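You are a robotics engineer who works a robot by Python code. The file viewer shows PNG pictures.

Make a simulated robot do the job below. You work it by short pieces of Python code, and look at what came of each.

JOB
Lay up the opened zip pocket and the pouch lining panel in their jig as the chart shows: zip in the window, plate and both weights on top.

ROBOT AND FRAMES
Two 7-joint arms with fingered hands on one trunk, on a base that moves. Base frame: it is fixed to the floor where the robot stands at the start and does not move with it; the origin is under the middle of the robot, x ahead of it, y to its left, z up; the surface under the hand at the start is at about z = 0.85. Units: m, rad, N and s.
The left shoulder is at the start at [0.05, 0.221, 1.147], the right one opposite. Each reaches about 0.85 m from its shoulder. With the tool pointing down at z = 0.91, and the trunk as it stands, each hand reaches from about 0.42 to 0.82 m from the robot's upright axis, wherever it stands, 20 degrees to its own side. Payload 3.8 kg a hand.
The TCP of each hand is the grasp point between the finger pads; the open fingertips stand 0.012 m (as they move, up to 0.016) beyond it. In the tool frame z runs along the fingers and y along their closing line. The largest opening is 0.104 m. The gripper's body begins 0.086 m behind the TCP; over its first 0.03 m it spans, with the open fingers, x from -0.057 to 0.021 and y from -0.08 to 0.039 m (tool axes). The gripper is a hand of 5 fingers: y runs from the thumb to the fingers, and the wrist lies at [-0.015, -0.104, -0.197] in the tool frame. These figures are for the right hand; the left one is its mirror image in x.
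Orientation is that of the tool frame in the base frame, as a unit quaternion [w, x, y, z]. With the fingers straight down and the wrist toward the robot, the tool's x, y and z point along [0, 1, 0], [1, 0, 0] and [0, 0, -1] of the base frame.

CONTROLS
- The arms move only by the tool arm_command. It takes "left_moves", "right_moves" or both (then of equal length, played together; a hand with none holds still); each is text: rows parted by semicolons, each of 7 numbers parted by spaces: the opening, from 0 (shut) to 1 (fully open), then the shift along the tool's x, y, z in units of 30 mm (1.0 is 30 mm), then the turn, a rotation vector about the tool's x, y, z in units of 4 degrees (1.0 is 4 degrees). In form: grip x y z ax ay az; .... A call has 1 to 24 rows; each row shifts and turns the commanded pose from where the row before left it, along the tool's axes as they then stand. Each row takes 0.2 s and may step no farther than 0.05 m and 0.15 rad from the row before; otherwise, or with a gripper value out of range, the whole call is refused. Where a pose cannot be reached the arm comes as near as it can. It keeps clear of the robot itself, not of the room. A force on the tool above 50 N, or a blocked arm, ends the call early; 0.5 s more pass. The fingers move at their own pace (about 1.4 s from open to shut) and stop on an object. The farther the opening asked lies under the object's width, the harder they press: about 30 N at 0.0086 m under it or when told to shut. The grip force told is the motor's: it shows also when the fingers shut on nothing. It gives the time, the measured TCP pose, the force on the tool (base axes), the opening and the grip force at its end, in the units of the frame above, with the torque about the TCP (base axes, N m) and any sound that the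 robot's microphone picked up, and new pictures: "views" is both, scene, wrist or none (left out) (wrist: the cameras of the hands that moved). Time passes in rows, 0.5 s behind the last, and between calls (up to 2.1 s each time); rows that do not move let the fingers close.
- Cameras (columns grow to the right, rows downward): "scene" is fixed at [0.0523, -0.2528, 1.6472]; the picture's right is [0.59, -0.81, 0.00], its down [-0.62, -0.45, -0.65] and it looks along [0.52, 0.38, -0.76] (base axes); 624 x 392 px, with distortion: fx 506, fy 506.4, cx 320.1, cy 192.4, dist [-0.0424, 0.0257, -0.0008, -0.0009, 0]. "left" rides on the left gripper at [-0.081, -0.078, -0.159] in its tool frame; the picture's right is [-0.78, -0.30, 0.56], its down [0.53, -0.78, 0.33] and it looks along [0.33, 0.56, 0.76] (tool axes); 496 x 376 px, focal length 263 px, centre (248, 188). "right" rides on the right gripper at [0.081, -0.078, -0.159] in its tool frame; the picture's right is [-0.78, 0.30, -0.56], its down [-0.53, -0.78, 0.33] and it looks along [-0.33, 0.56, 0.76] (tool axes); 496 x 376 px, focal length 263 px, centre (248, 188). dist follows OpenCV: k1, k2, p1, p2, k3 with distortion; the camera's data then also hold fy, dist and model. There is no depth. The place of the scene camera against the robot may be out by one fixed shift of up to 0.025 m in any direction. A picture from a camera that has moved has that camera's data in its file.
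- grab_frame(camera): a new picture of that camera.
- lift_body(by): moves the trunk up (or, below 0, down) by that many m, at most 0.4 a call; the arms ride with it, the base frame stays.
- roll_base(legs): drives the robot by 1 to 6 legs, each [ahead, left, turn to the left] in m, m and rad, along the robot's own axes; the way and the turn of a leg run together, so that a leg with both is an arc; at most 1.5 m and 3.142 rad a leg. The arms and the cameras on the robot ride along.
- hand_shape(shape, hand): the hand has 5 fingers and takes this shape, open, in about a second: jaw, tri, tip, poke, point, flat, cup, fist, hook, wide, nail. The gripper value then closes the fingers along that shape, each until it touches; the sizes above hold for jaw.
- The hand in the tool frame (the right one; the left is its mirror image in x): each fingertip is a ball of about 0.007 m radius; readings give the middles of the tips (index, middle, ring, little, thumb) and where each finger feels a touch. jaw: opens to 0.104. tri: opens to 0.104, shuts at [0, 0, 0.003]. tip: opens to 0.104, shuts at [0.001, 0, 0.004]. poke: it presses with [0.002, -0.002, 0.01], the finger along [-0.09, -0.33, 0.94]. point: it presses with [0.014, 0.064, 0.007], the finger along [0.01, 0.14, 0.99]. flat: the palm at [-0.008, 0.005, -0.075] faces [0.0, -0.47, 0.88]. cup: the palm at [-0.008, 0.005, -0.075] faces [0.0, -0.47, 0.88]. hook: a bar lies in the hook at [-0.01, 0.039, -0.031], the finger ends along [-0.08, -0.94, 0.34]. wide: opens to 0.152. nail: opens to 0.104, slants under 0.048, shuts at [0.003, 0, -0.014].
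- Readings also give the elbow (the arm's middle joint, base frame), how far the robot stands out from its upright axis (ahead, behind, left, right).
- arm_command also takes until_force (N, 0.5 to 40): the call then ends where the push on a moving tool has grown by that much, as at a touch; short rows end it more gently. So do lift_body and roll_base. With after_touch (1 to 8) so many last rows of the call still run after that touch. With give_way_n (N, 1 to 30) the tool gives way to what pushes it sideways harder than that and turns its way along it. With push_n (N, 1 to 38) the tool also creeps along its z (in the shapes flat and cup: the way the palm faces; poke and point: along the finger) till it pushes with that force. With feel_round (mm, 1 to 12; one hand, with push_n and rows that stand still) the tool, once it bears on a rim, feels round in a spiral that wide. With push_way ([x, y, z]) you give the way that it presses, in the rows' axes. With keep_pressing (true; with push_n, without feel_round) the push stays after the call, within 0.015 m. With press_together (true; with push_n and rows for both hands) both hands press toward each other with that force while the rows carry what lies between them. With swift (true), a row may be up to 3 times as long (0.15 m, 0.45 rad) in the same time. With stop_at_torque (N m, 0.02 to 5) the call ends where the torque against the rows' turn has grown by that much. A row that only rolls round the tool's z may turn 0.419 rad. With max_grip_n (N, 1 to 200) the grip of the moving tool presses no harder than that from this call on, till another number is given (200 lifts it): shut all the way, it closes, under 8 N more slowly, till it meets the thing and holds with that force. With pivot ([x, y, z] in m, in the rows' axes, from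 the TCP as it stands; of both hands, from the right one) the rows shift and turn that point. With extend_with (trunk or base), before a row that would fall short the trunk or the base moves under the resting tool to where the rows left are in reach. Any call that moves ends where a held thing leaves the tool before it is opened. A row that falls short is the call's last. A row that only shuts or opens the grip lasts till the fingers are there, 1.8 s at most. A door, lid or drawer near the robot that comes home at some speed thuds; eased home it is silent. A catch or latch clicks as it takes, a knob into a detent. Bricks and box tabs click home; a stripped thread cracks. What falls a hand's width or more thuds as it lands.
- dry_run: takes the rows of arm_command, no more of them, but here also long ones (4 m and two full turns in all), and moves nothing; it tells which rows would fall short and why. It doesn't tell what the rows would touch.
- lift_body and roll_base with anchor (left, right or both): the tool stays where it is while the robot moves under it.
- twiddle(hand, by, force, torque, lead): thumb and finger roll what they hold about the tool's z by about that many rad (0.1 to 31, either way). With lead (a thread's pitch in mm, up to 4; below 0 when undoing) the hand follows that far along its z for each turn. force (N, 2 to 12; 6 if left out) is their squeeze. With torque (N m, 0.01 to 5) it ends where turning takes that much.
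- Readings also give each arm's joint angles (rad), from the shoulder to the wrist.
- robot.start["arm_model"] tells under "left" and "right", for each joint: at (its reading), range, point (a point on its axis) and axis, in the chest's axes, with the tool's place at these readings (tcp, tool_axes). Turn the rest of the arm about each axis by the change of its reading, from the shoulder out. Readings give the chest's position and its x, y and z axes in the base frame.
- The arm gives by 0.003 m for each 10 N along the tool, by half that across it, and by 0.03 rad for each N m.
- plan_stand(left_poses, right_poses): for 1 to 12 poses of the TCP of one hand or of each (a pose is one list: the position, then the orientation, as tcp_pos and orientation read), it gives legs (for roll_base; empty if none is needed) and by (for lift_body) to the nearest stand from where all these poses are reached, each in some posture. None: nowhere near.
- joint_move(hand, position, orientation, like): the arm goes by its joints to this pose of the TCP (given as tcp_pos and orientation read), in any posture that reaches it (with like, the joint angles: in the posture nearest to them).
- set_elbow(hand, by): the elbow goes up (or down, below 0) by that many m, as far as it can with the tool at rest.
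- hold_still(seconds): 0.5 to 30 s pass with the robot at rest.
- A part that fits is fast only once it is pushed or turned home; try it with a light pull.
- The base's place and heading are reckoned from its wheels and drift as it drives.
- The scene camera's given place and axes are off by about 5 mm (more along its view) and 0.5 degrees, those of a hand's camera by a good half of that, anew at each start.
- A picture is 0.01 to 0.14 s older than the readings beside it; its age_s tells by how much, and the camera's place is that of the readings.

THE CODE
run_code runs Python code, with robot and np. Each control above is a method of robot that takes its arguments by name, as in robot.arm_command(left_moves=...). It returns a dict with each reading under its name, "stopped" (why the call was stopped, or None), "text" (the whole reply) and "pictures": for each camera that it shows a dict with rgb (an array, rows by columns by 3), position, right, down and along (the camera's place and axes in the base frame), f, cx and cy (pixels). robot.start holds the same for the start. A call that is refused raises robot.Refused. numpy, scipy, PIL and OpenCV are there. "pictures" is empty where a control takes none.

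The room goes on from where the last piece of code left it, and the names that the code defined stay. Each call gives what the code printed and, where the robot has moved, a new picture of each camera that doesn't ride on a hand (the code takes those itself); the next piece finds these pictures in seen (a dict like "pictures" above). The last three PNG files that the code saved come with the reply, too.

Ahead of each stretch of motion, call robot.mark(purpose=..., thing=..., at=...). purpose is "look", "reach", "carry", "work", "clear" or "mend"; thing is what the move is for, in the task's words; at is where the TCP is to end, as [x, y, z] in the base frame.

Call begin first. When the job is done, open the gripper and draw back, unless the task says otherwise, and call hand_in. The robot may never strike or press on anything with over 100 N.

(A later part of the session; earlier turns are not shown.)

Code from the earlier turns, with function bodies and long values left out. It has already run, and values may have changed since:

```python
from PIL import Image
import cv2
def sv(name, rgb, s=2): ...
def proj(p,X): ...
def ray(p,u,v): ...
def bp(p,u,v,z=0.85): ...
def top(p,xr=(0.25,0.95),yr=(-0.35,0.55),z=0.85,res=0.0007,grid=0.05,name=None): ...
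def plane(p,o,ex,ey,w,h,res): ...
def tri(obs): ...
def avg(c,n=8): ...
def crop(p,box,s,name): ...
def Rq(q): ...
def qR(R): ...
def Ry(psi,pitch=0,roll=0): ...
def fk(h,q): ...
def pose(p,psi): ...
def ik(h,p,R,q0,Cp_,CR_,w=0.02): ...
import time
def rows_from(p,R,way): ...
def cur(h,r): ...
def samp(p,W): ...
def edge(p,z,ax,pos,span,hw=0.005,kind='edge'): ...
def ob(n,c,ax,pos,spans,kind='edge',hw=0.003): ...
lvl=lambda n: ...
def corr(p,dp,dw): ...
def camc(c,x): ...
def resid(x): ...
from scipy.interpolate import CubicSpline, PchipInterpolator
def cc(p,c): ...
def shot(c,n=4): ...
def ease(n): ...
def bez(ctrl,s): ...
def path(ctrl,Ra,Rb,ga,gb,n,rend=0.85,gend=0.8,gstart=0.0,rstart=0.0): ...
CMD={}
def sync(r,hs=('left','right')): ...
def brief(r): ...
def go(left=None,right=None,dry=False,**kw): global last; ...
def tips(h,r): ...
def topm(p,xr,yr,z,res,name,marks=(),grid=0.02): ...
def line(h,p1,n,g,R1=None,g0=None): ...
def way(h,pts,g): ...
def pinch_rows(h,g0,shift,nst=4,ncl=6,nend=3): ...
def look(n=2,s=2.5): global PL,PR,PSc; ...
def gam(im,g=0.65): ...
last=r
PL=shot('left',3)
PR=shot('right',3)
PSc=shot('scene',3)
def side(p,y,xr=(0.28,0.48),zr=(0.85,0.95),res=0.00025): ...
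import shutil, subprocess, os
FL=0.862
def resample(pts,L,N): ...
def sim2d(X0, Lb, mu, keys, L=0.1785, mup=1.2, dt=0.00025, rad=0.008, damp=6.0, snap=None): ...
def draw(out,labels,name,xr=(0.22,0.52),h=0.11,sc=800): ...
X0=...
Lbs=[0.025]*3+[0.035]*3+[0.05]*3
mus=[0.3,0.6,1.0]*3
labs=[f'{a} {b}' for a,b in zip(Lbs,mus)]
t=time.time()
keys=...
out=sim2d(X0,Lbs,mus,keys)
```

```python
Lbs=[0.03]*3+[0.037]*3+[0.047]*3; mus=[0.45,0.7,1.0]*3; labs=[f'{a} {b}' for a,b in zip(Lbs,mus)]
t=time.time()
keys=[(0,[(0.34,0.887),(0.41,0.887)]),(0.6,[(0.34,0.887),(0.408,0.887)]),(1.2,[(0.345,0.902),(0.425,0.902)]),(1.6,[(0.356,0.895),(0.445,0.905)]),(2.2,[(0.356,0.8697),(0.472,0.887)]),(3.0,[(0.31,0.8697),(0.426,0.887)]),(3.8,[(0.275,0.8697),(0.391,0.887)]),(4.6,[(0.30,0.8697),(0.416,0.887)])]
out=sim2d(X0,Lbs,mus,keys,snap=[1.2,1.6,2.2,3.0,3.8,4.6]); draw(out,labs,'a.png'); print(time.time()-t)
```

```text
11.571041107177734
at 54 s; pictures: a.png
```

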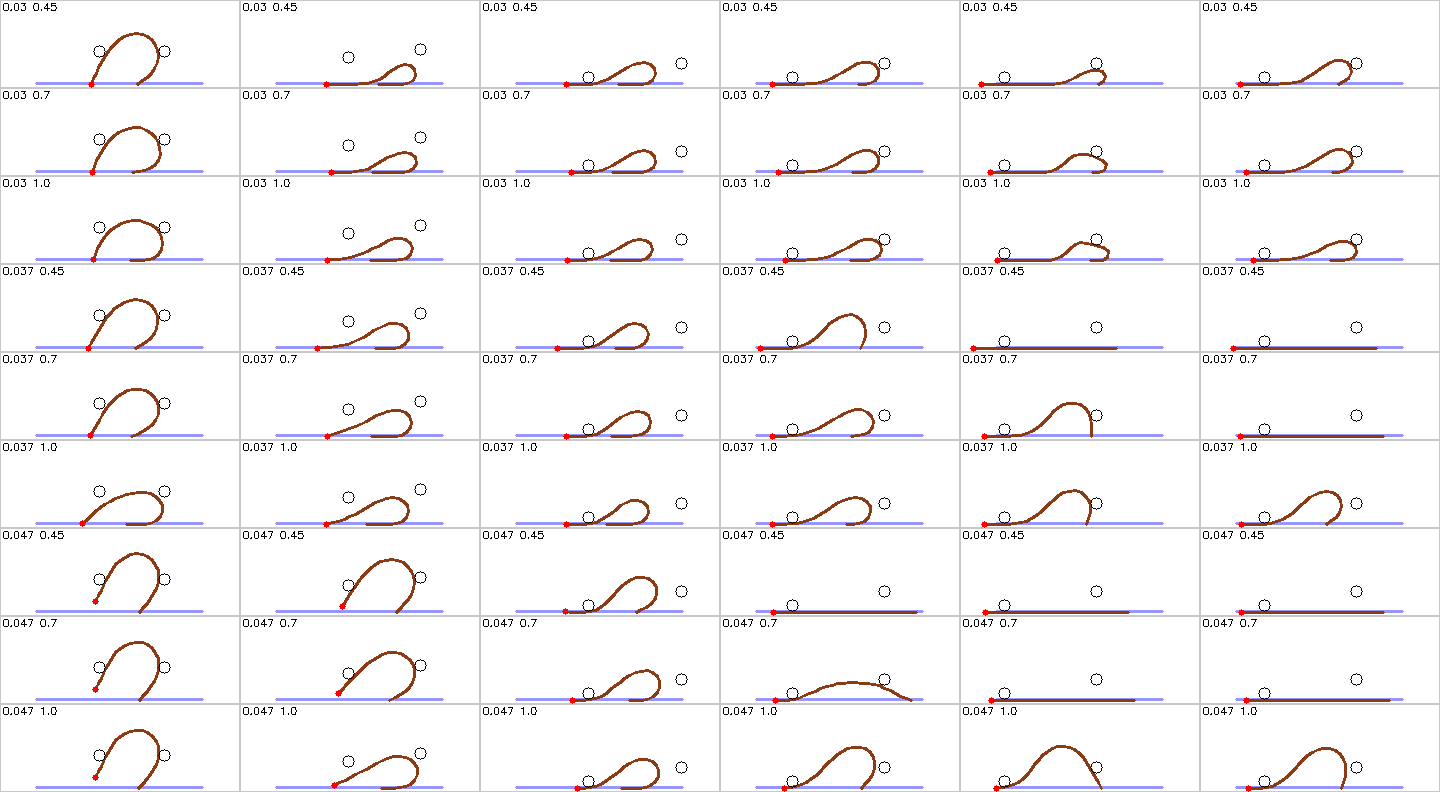

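```python
def thumb_pose(th,g,R):
    return (g,np.array(th)-R@np.array([0,-(0.008+0.0515*g),0.003]),R)
y0=0.222
ks=[((0.340,0.893),0.53,-0.5),((0.343,0.900),0.6,-1),((0.349,0.903),0.68,-2),((0.356,0.900),0.76,-4),((0.359,0.894),0.85,-5),((0.36,0.887),0.93,-6),((0.36,0.881),1.0,-6)]
w=[thumb_pose((a[0],y0,a[1]),g,Ry(-0.2,pt)) for a,g,pt in ks]
robot.mark(purpose='mend',thing='zip pocket',at=list(w[-1][1]-[0,0,0.01]))
if go(w,dry=True):
    r=go(w); look(1)
```

```text
every row is in reach
stopped: None t 55.8
left [0.4188 0.2221 0.885 ] yaw -0.1 z [ 0.099  0.003 -0.995] F [-0.7, -0.5, 0.5] T [0.01, 0.01, 0.0] w 0.0967 gf 0.1
   tips [[-0.0051, 0.0535, 0.0043], [0.0116, 0.0585, 0.0044], [0.0285, 0.0603, -0.0001], [0.0422, 0.0539, -0.0166], [0.0001, -0.0586, 0.0022]] q [0.698, 0.66, -0.724, 2.154, 0.332, -1.548, 0.883]
right [ 0.3699 -0.0619  0.9611] yaw 0.0 z [ 0.  0. -1.] F [-0.2, 0.7, -0.5] T [-0.01, 0.01, 0.05] w 0.0955 gf 0.1
   tips [[0.0001, 0.0536, 0.0041], [-0.0081, -0.0043, -0.0474], [-0.0246, -0.0071, -0.0562], [-0.0375, -0.0082, -0.0624], [0.0003, -0.0544, 0.0032]] q [1.532, 1.112, -1.349, 2.327, -2.192, 1.435, -1.925]
   left joints allow a turn about the tool's z of [4.014, -0.698]
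at 56 s; pictures: scene, a.png, b.png, c.png
```

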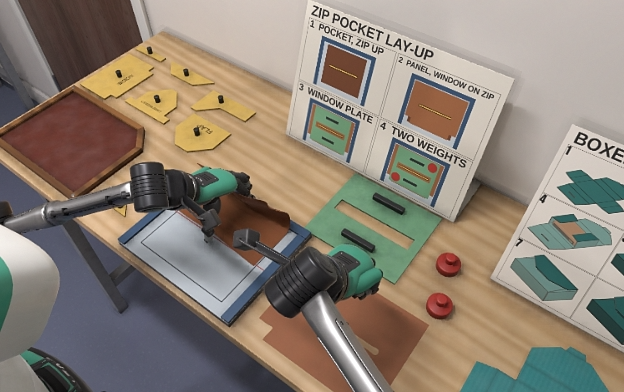

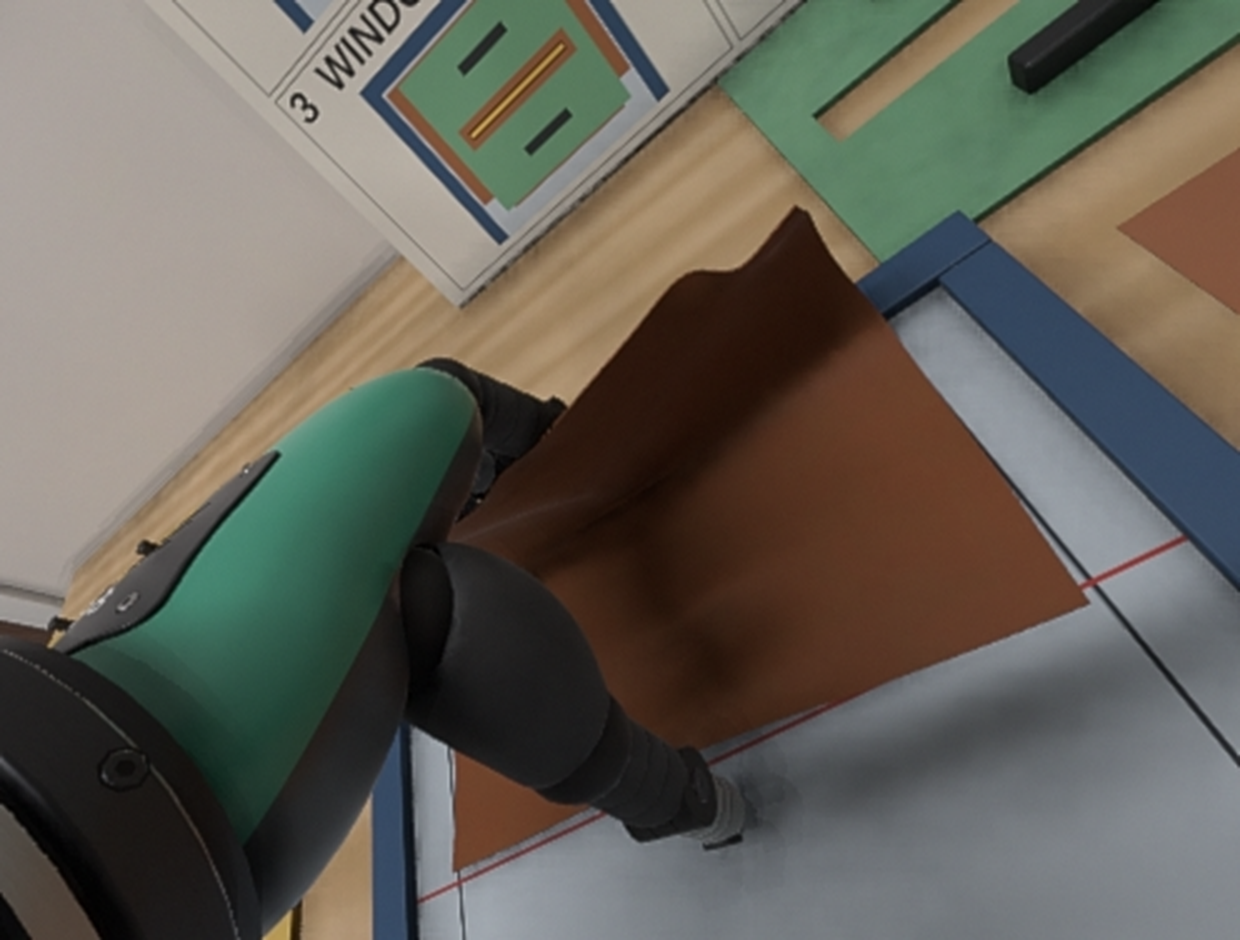

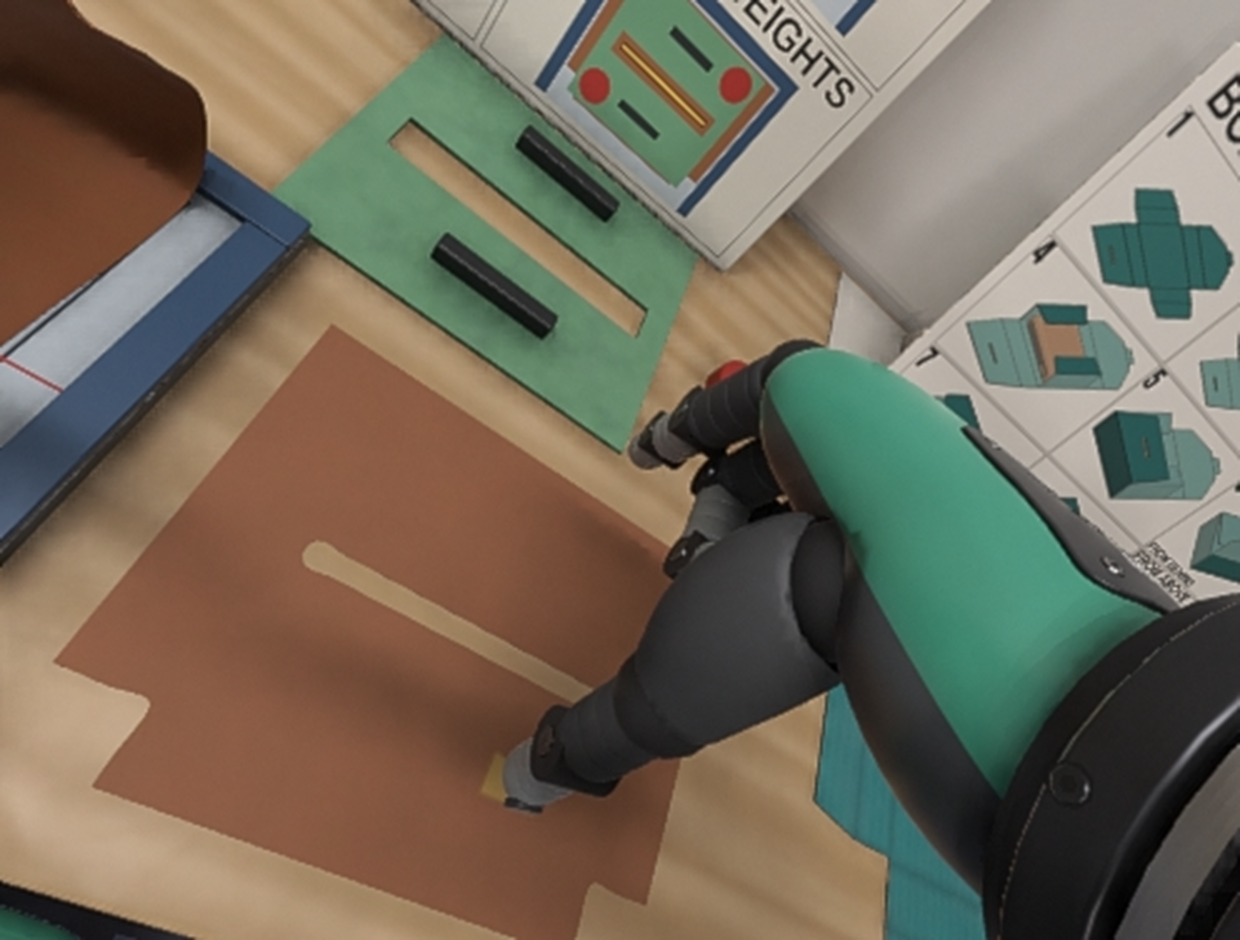

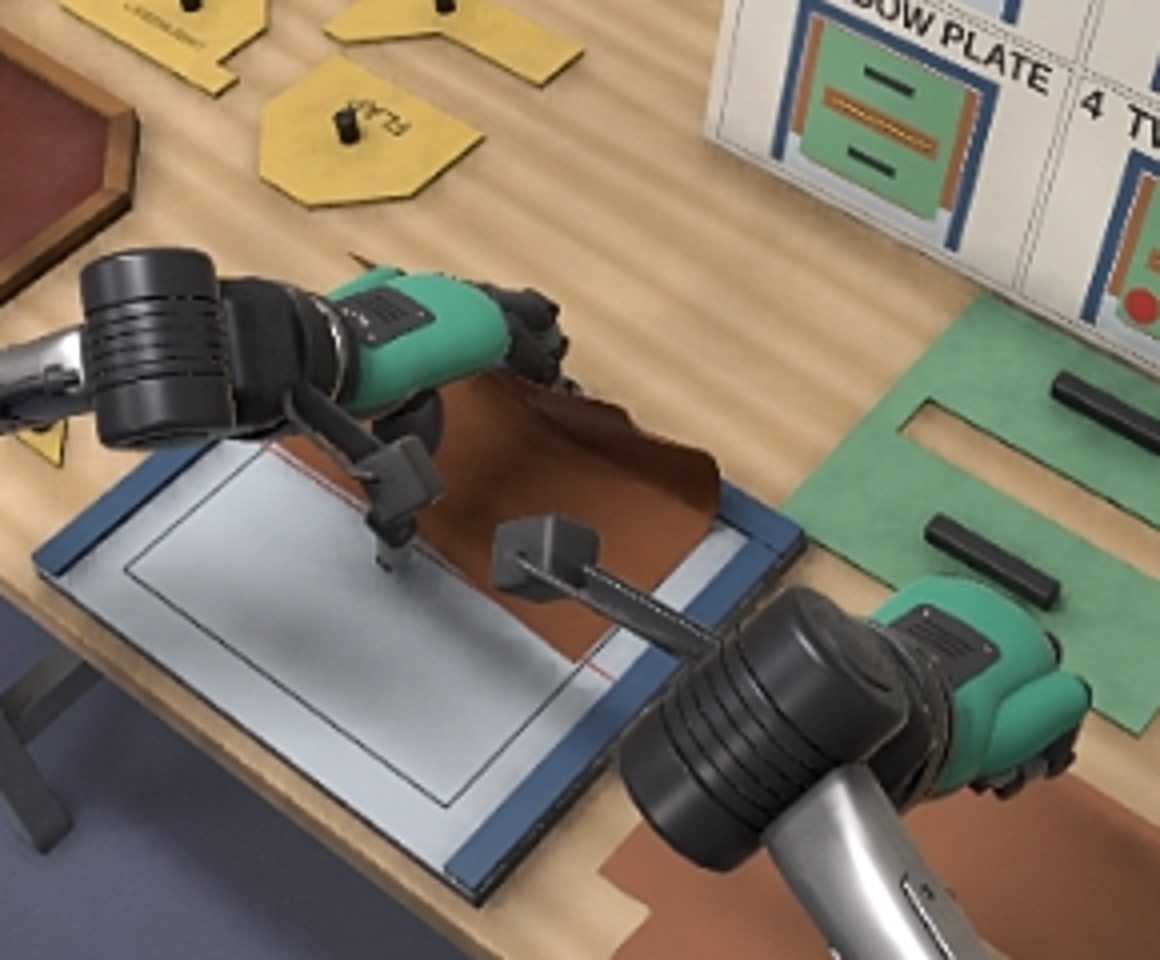

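```python
p,R=CMD['left']
tg=np.array([0.455,0.222,0.899])
robot.mark(purpose='mend',thing='zip pocket',at=list(tg))
w=[(1-k/9,p+(tg-p)*k/9,R) for k in range(1,10)]+[(0,tg,R)]*2
r=go(w,max_grip_n=9); look(1)
```

```text
stopped: None t 58.6
left [0.4548 0.2236 0.8954] yaw -0.1 z [ 0.1    0.001 -0.995] F [0.8, 0.3, 0.0] T [0.01, 0.0, -0.03] w 0.0 gf 2.4
   tips [[-0.0061, 0.0047, 0.0036], [0.0111, 0.0005, 0.0047], [0.0273, 0.0018, 0.0014], [0.0433, 0.0061, -0.0114], [-0.0001, -0.0099, 0.0044]] q [0.775, 0.604, -0.716, 2.028, 0.36, -1.524, 0.826]
right [ 0.3699 -0.0619  0.9612] yaw 0.0 z [ 0.  0. -1.] F [0.1, 0.4, 0.3] T [0.0, 0.01, 0.0] w 0.0955 gf 0.1
   tips [[0.0001, 0.0536, 0.0041], [-0.0081, -0.0043, -0.0474], [-0.0246, -0.0071, -0.0562], [-0.0375, -0.0082, -0.0624], [0.0003, -0.0544, 0.0032]] q [1.532, 1.112, -1.349, 2.327, -2.19, 1.435, -1.925]
   left_mean force [0.12, 0.28, -0.17]
   right_mean force [-0.25, -0.2, -0.19]
   left joints allow a turn about the tool's z of [3.84, -0.698]
at 59 s; pictures: scene, a.png, b.png, c.png
```

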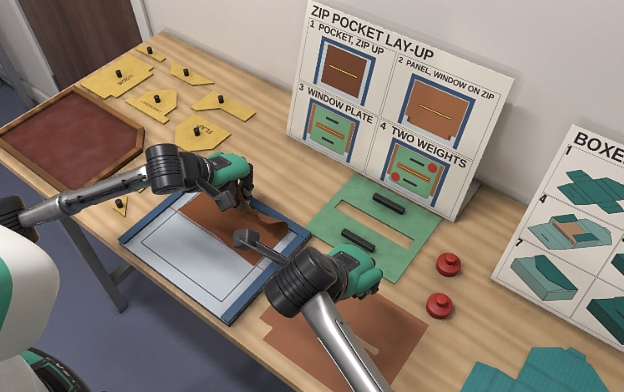

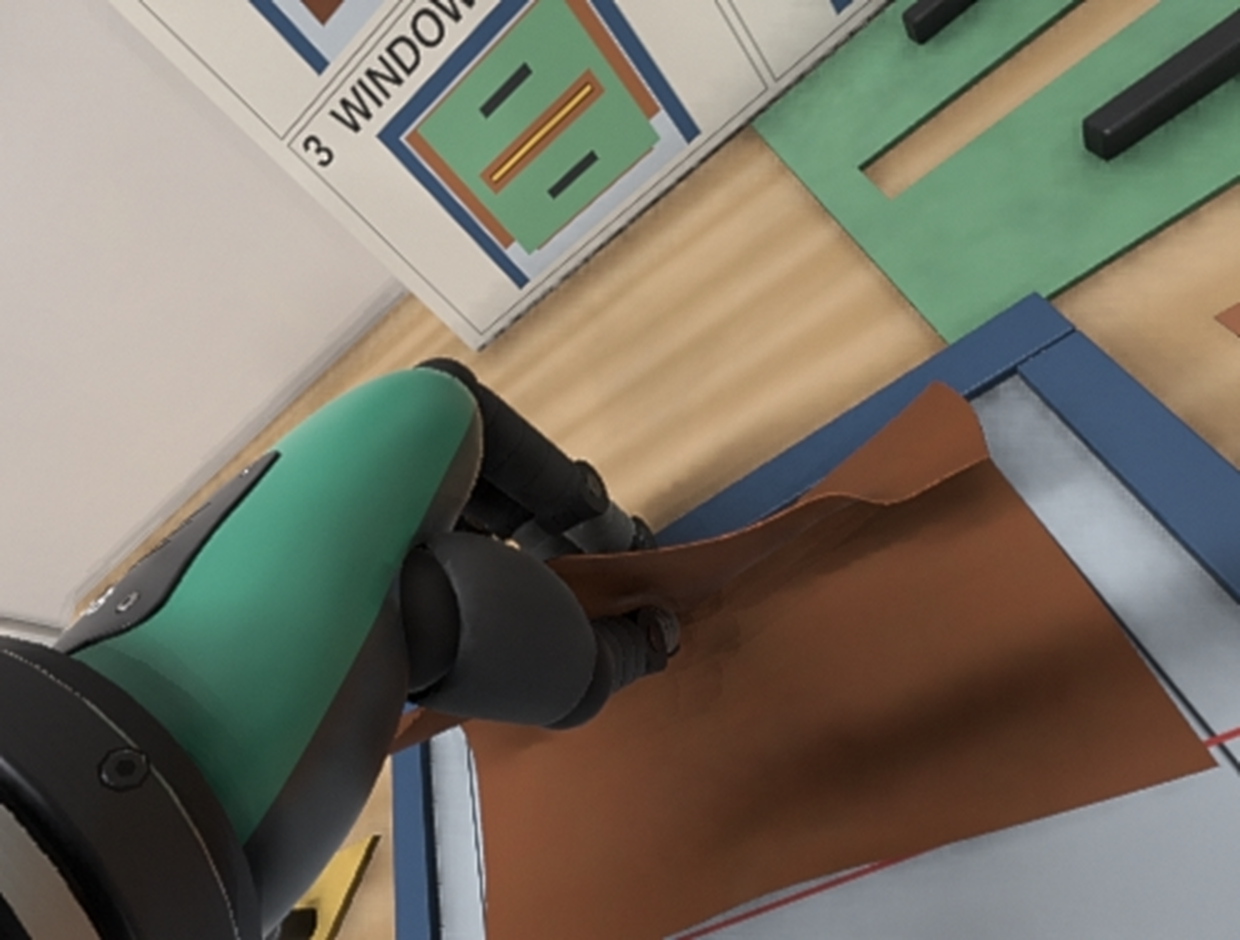

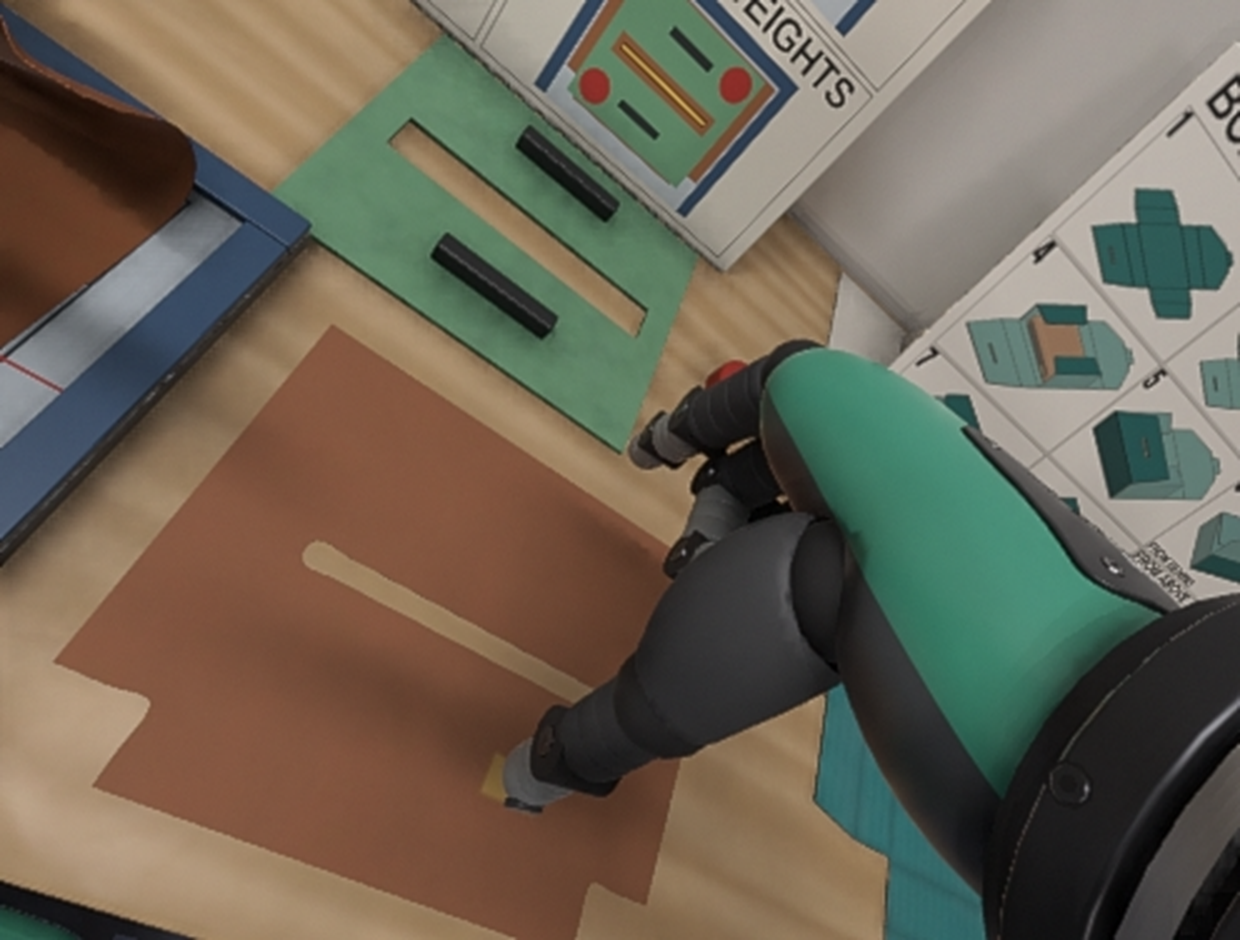

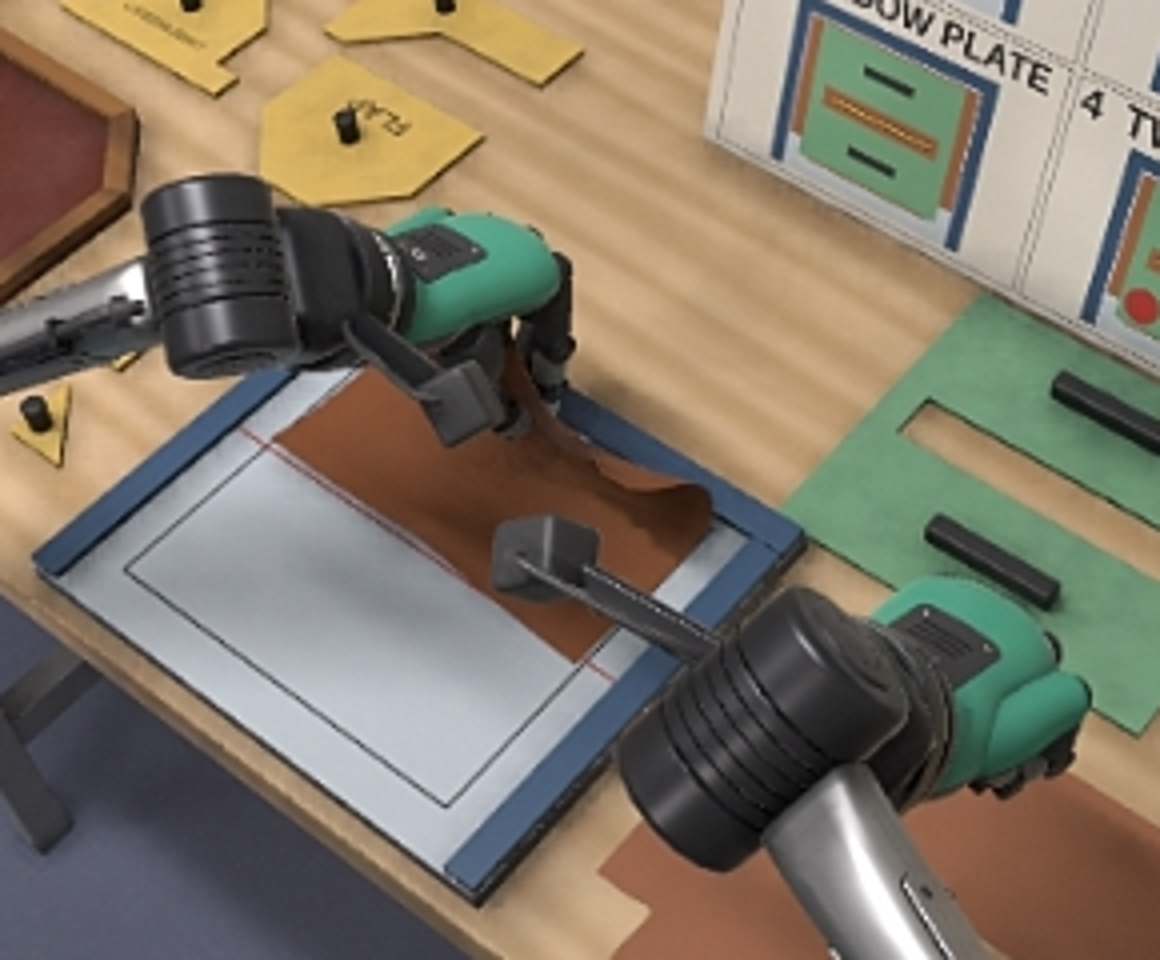

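```python
p,R=CMD['left']
tg=np.array([0.425,0.222,1.015])
w=path([p,p+[0,0,0.06],tg+[0.0,0,-0.03],tg],R,Ry(-0.2,-22),0,0,11,rstart=0.4,rend=1.0)
w2=w+[(0,np.array([0.40,0.222,0.96]),Ry(-0.2,-22)),(0,np.array([0.345,0.222,0.89]),Ry(-0.2,-22)),(1,np.array([0.31,0.222,0.90]),Ry(-0.2,-15))]
go(w2,dry=True)
if go(w,dry=True):
    robot.mark(purpose='carry',thing='zip pocket',at=[0.35,0.222,0.89])
    r=go(w,max_grip_n=14); look(1)
```

```text
left hand would fall short: row 14 (row 14: joint 4 at its end (1 is at the shoulder); short by 0.036 m and 0.122 rad; the last pose is in reach with the trunk moved by 0.05 m; with extend_with the robot looks for a place from which the rows are in reach)
left fingertips at the last pose, as now bent (base frame): [[0.312, 0.215, 0.893], [0.312, 0.233, 0.892], [0.31, 0.25, 0.897], [0.309, 0.265, 0.909], [0.301, 0.223, 0.891]]
every row is in reach
stopped: None t 61.9
left [0.4258 0.2212 1.0132] yaw -0.1 z [ 0.367  0.008 -0.93 ] F [-0.1, -0.4, -0.9] T [0.03, 0.02, -0.03] w 0.0 gf 14.2
   tips [[-0.0037, 0.0038, 0.0034], [0.0118, 0.0016, 0.0053], [0.0279, 0.0004, -0.0001], [0.0432, 0.0015, -0.0116], [0.0008, -0.0077, 0.004]] q [0.838, 0.667, -0.663, 2.328, 0.267, -1.642, 0.887]
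right [ 0.3699 -0.0619  0.9611] yaw 0.0 z [ 0.  0. -1.] F [1.2, -0.7, 0.0] T [0.0, 0.02, 0.0] w 0.0955 gf 0.0
   tips [[0.0001, 0.0536, 0.0041], [-0.0081, -0.0043, -0.0474], [-0.0246, -0.0071, -0.0562], [-0.0375, -0.0082, -0.0624], [0.0003, -0.0544, 0.0032]] q [1.531, 1.11, -1.351, 2.325, -2.194, 1.433, -1.925]
   left joints allow a turn about the tool's z of [4.189, -0.524]
at 62 s; pictures: scene, a.png, b.png, c.png
```

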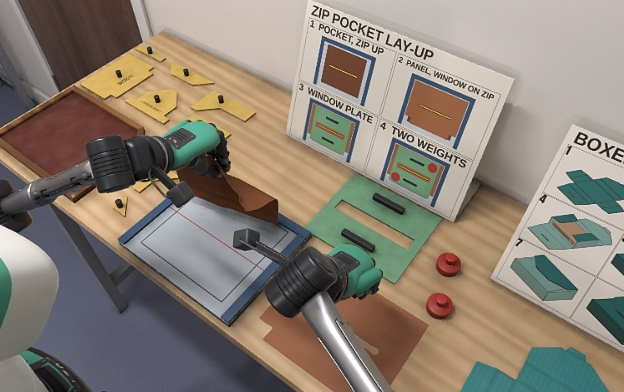

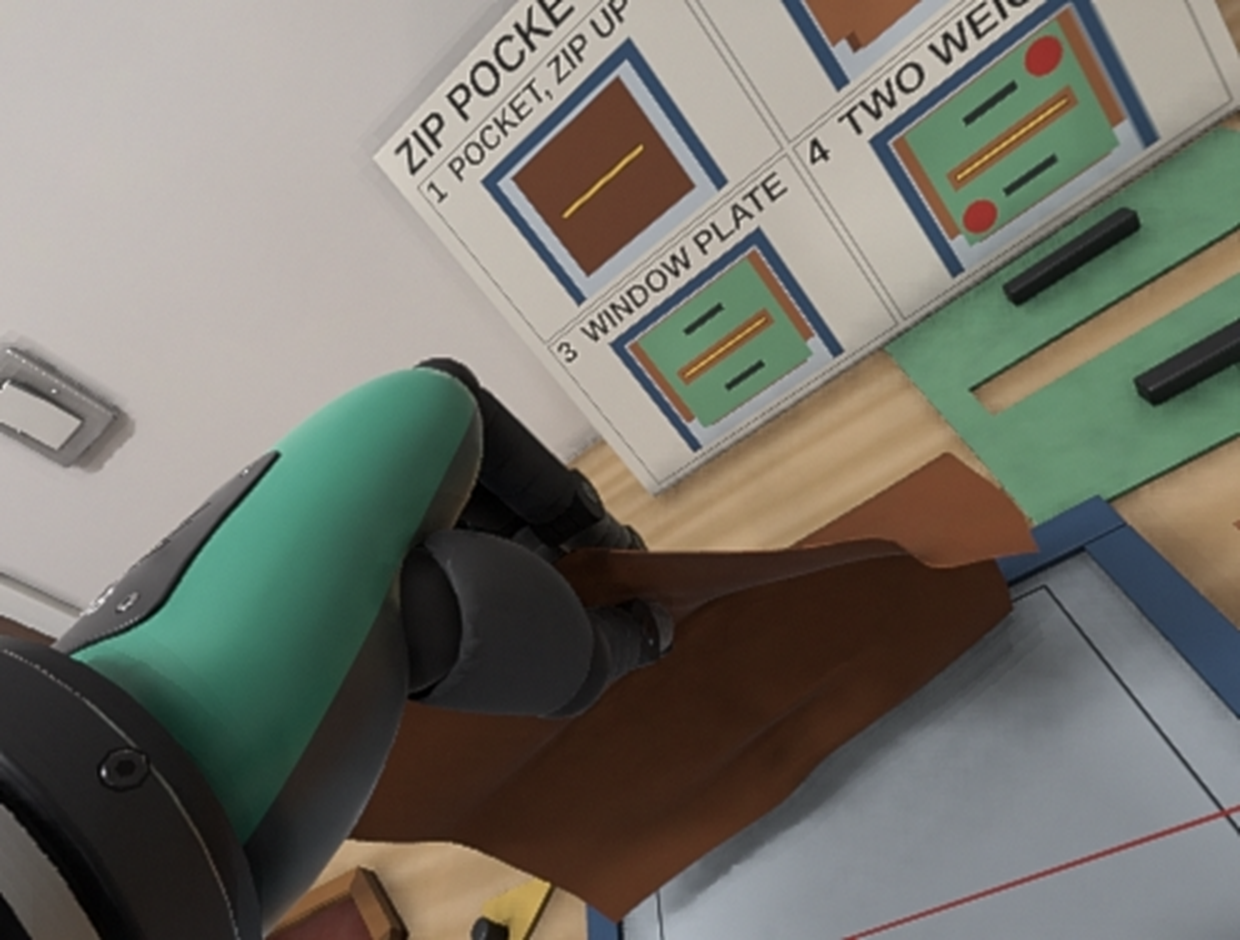

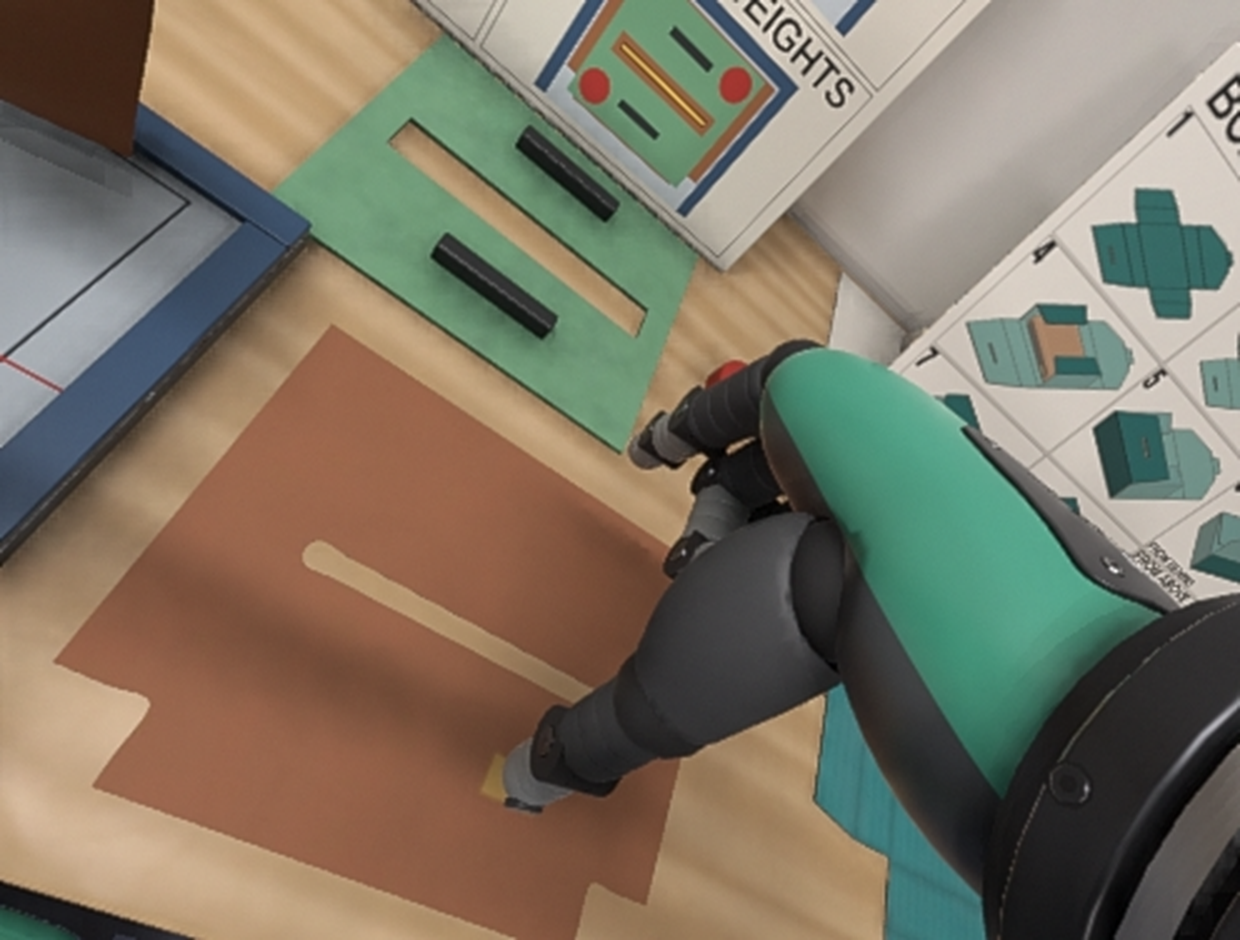

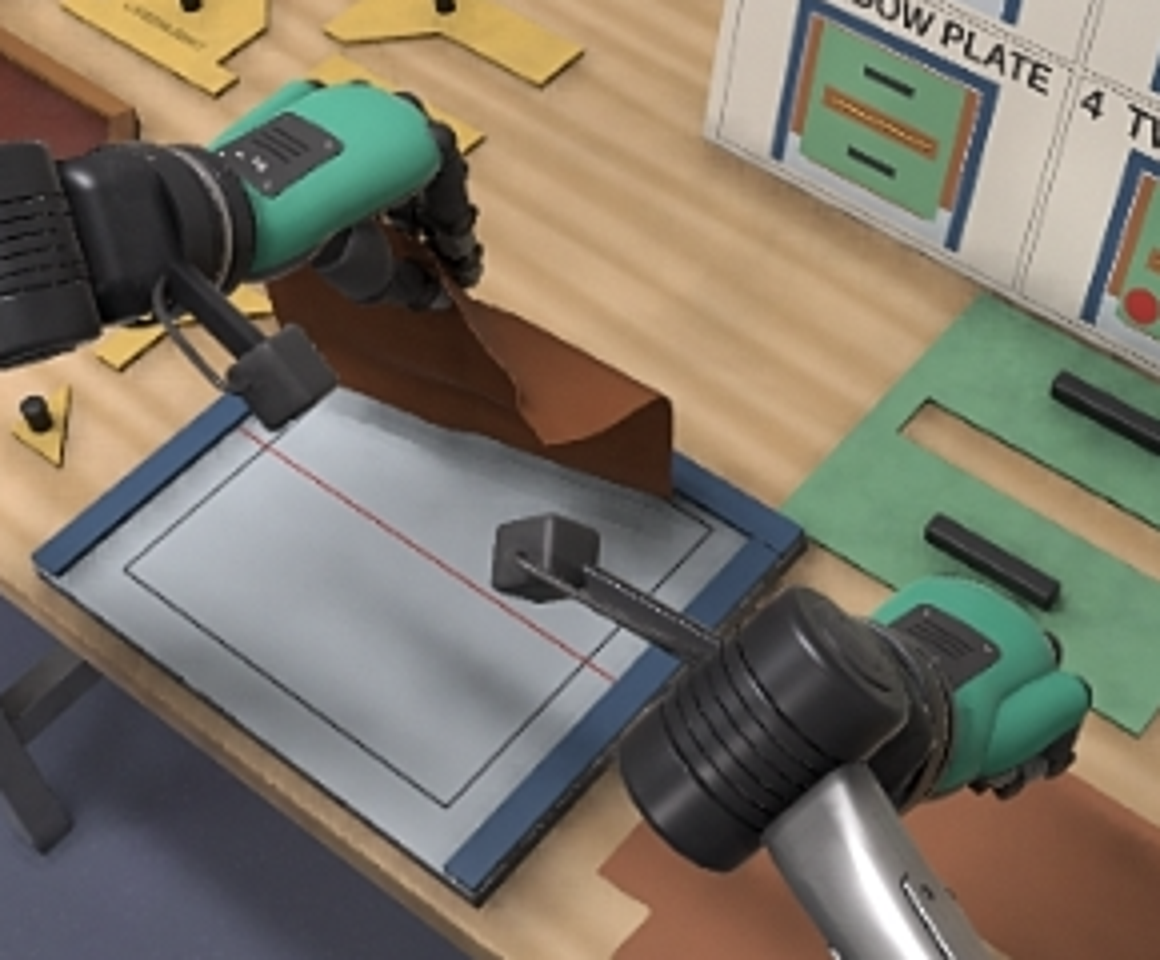

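```python
print(tri([(PR,132/2.5,156/2.5),(PSc,110+668/4,100+497/4),(PL,1012/2.5,607/2.5)]))
print(tri([(PSc,110+545/4,100+443/4),(PL,1038/2.5,550/2.5)]))
for zz in (0.863,0.875,0.885,0.895):
    print(zz,bp(PL,618/2.5,922/2.5,zz),bp(PL,780/2.5,805/2.5,zz),bp(PSc,110+340/4,100+387/4,zz),bp(PSc,110+490/4,100+440/4,zz))
```

```text
(array([0.45443456, 0.13546233, 0.88426597]), [array([-0.4, -0.3]), array([-0.5,  1.6]), array([-2.3, -2.6])])
(array([0.38178012, 0.12711097, 1.00902112]), [array([-0.1,  0.3]), array([-0.7, -0.7])])
0.863 [0.40928973 0.34722601 0.863     ] [0.42841917 0.25630466 0.863     ] [0.42468781 0.32278589 0.863     ] [0.4443671  0.23979255 0.863     ]
0.875 [0.40424746 0.33789275 0.875     ] [0.42252201 0.25103471 0.875     ] [0.41891876 0.31377273 0.875     ] [0.43829248 0.23206808 0.875     ]
0.885 [0.40004557 0.33011503 0.885     ] [0.4176077  0.24664308 0.885     ] [0.41411122 0.30626176 0.885     ] [0.43323029 0.22563102 0.885     ]
0.895 [0.39584368 0.32233731 0.895     ] [0.41269339 0.24225145 0.895     ] [0.40930369 0.29875079 0.895     ] [0.42816811 0.21919397 0.895     ]
at 62 s; pictures: none, as the robot has not moved
```

```python
p,R=CMD['left']
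pts=np.array([p,[0.47,0.220,1.018],[0.515,0.218,1.012],[0.528,0.217,0.995],[0.505,0.217,0.978],[0.465,0.217,0.952],[0.42,0.217,0.922],[0.38,0.217,0.902]])
def spl(pts,n,e=True):
    pts=np.array(pts,float); t=np.r_[0,np.cumsum(np.linalg.norm(np.diff(pts,axis=0),axis=1)**0.5)]
    q=CubicSpline(t,pts,bc_type='natural')(np.linspace(0,t[-1],500)); s=np.r_[0,np.cumsum(np.linalg.norm(np.diff(q,axis=0),axis=1))]
    ss=(ease(n) if e else np.arange(1,n+1)/n)*s[-1]
    return np.stack([np.interp(ss,s,q[:,k]) for k in range(3)],1)
w=[(0,q,R) for q in spl(pts,20)]
if go(w,dry=True):
    robot.mark(purpose='carry',thing='zip pocket',at=[0.35,0.217,0.89])
    r=go(w); look(1)
```

```text
every row is in reach
stopped: None t 68.2
left [0.3793 0.2176 0.8987] yaw -0.0 z [ 0.372  0.003 -0.928] F [0.0, 0.2, 0.0] T [-0.02, -0.01, 0.01] w 0.0 gf 14.4
   tips [[-0.0037, 0.0038, 0.0034], [0.0118, 0.0016, 0.0053], [0.0279, 0.0004, -0.0001], [0.0432, 0.0015, -0.0116], [0.0008, -0.0077, 0.004]] q [0.513, 0.792, -0.805, 2.412, -0.051, -1.435, 1.065]
right [ 0.3698 -0.0619  0.9612] yaw 0.0 z [ 0.  0. -1.] F [0.7, 0.3, 0.8] T [0.0, 0.03, 0.03] w 0.0955 gf 0.0
   tips [[0.0001, 0.0536, 0.0041], [-0.0081, -0.0043, -0.0474], [-0.0246, -0.0071, -0.0562], [-0.0375, -0.0082, -0.0624], [0.0003, -0.0544, 0.0032]] q [1.531, 1.112, -1.349, 2.327, -2.192, 1.435, -1.925]
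   left joints allow a turn about the tool's z of [4.538, -1.396]
at 68 s; pictures: scene, a.png, b.png, c.png
```

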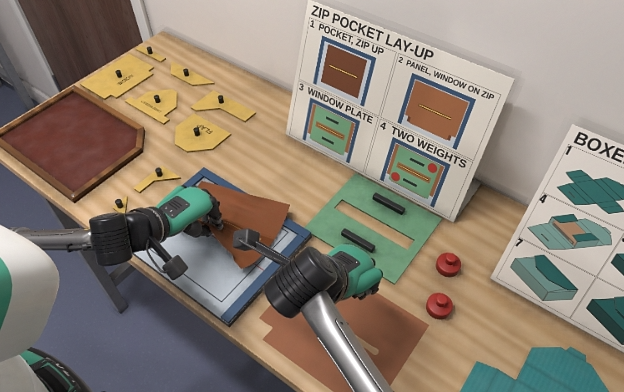

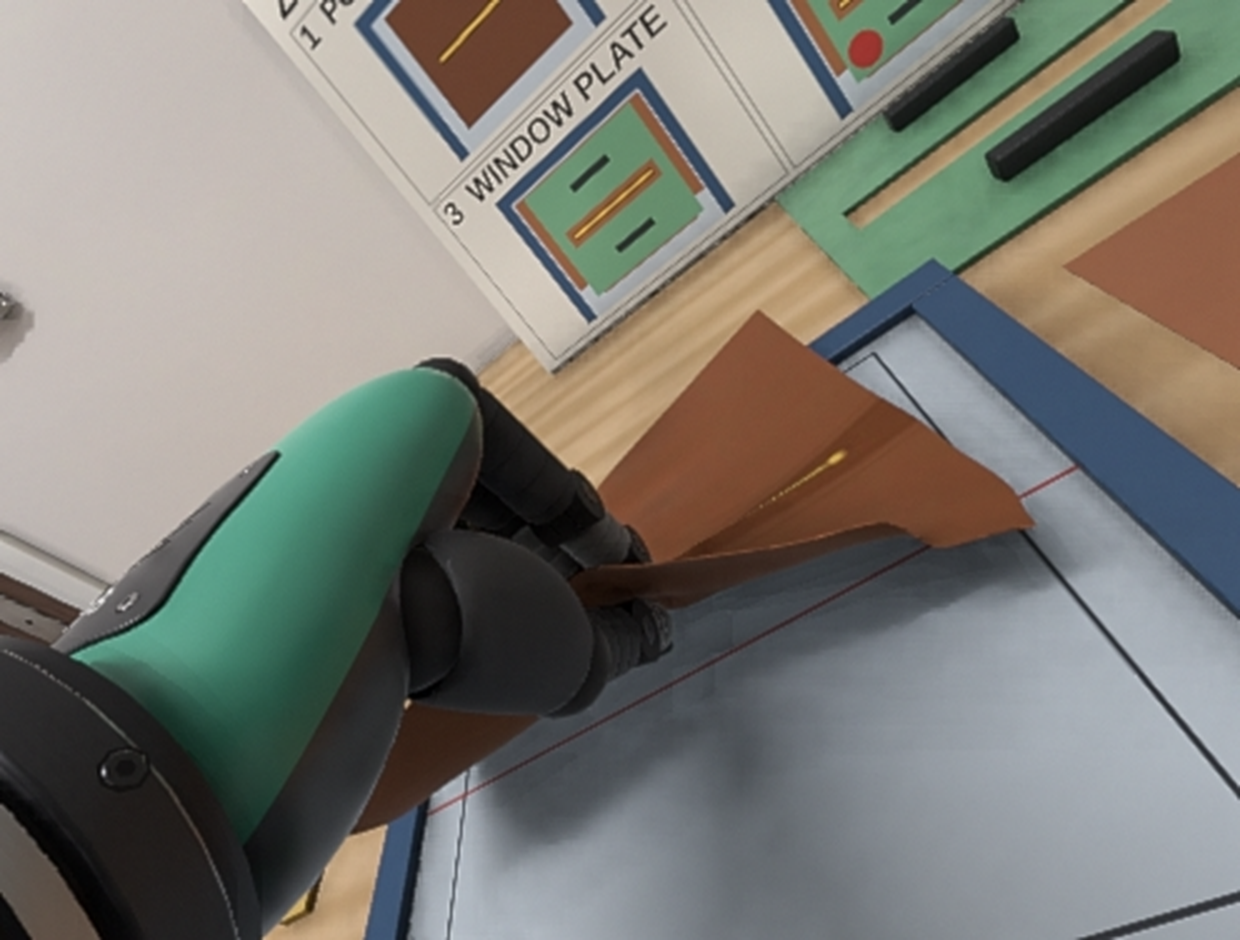

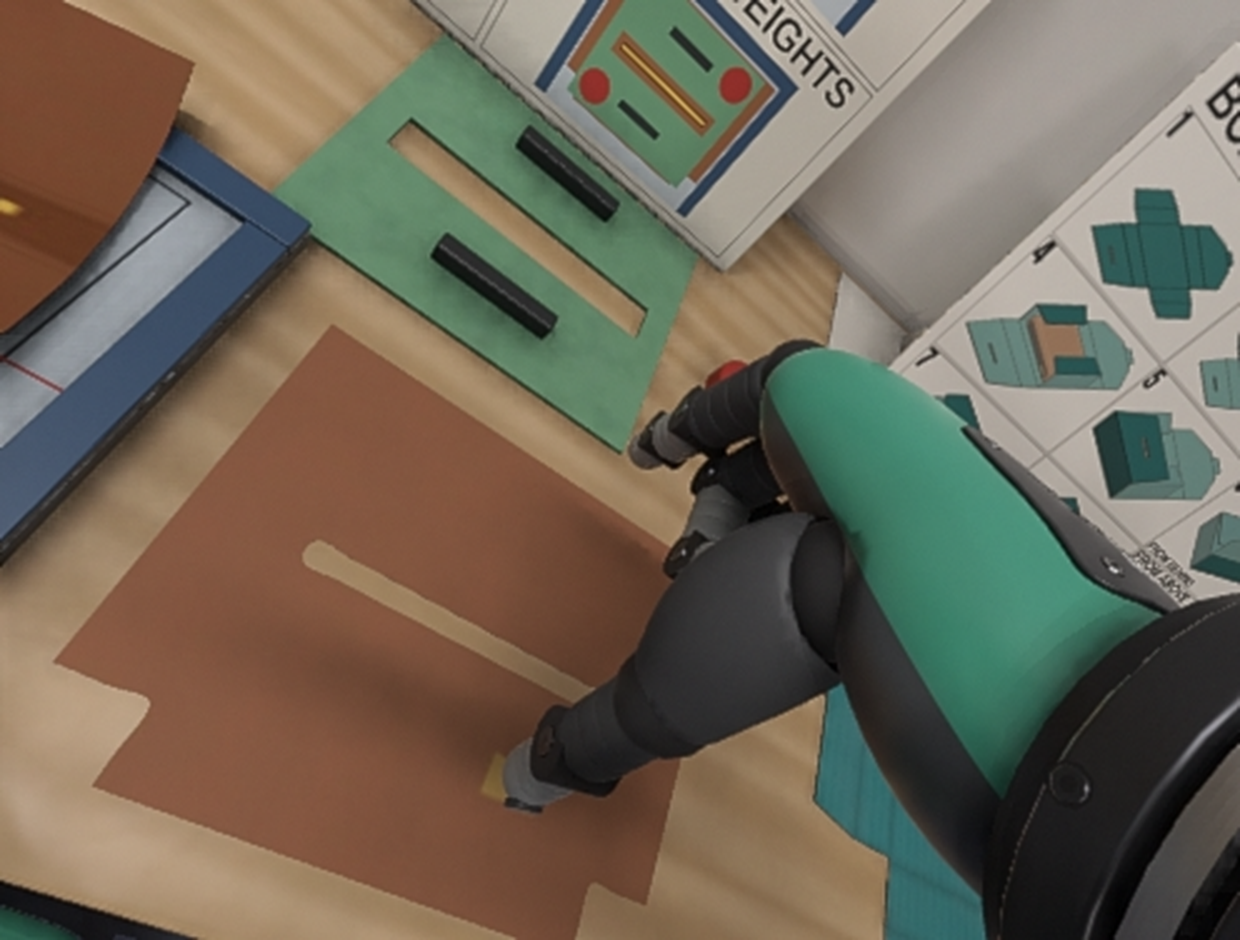

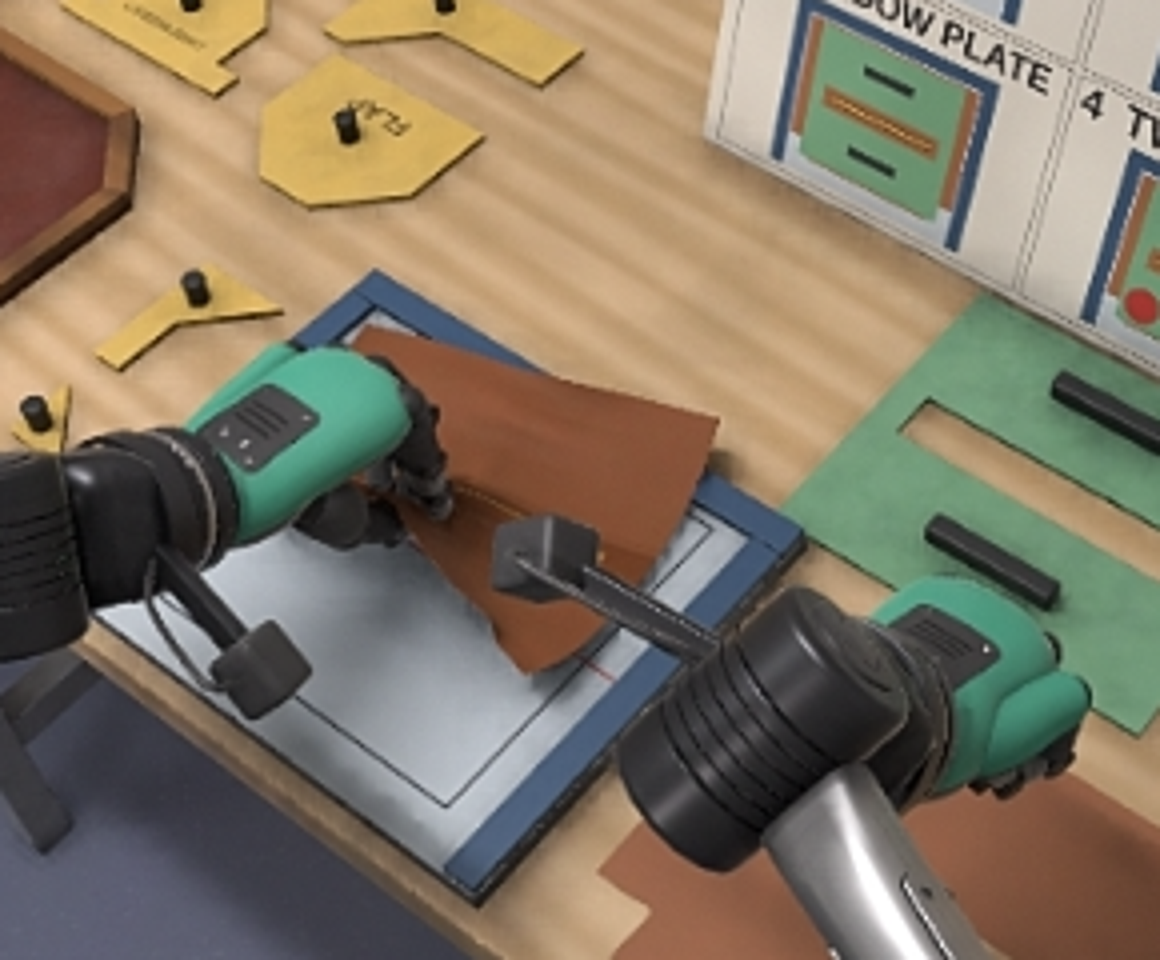

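```python
print('far right',tri([(PR,195/2.5,64/2.5),(PSc,110+719/4,100+419/4),(PL,759/2.5,311/2.5)]))
print('near right',tri([(PSc,110+528/4,100+675/4),(PL,1034/2.5,526/2.5)]))
print('zip end',tri([(PR,10/2.5,207/2.5),(PL,840/2.5,457/2.5)]))
for zz in (0.863,0.87,0.88): print(bp(PSc,110+364/4,100+325/4,zz))
def tops(z=0.863,xr=(0.25,0.53),yr=(0.07,0.38),res=0.00045,name='a.png'):
    a=topm(PL,xr,yr,z,res,None); b=topm(PR,xr,yr,z,res,None); c=topm(PSc,xr,yr,z,res,None)
    Image.fromarray(np.vstack([np.hstack([a,b]),np.hstack([c,c*0])])).save(name)
tops(0.868)
```

```text
far right (array([0.50845653, 0.14740151, 0.88281027]), [array([0.9, 1.6]), array([-0. ,  0.2]), array([-1.6, -0.2])])
near right (array([0.34447377, 0.12071419, 0.89148357]), [array([-0.1,  0.3]), array([-1. , -0.6])])
zip end (array([0.4182338 , 0.14947729, 0.8698063 ]), [array([0.7, 1.8]), array([-1.8, -0.5])])
[0.46124681 0.34259907 0.863     ]
[0.45755039 0.33716193 0.87      ]
[0.45226979 0.32939458 0.88      ]
at 68 s; pictures: a.png
```

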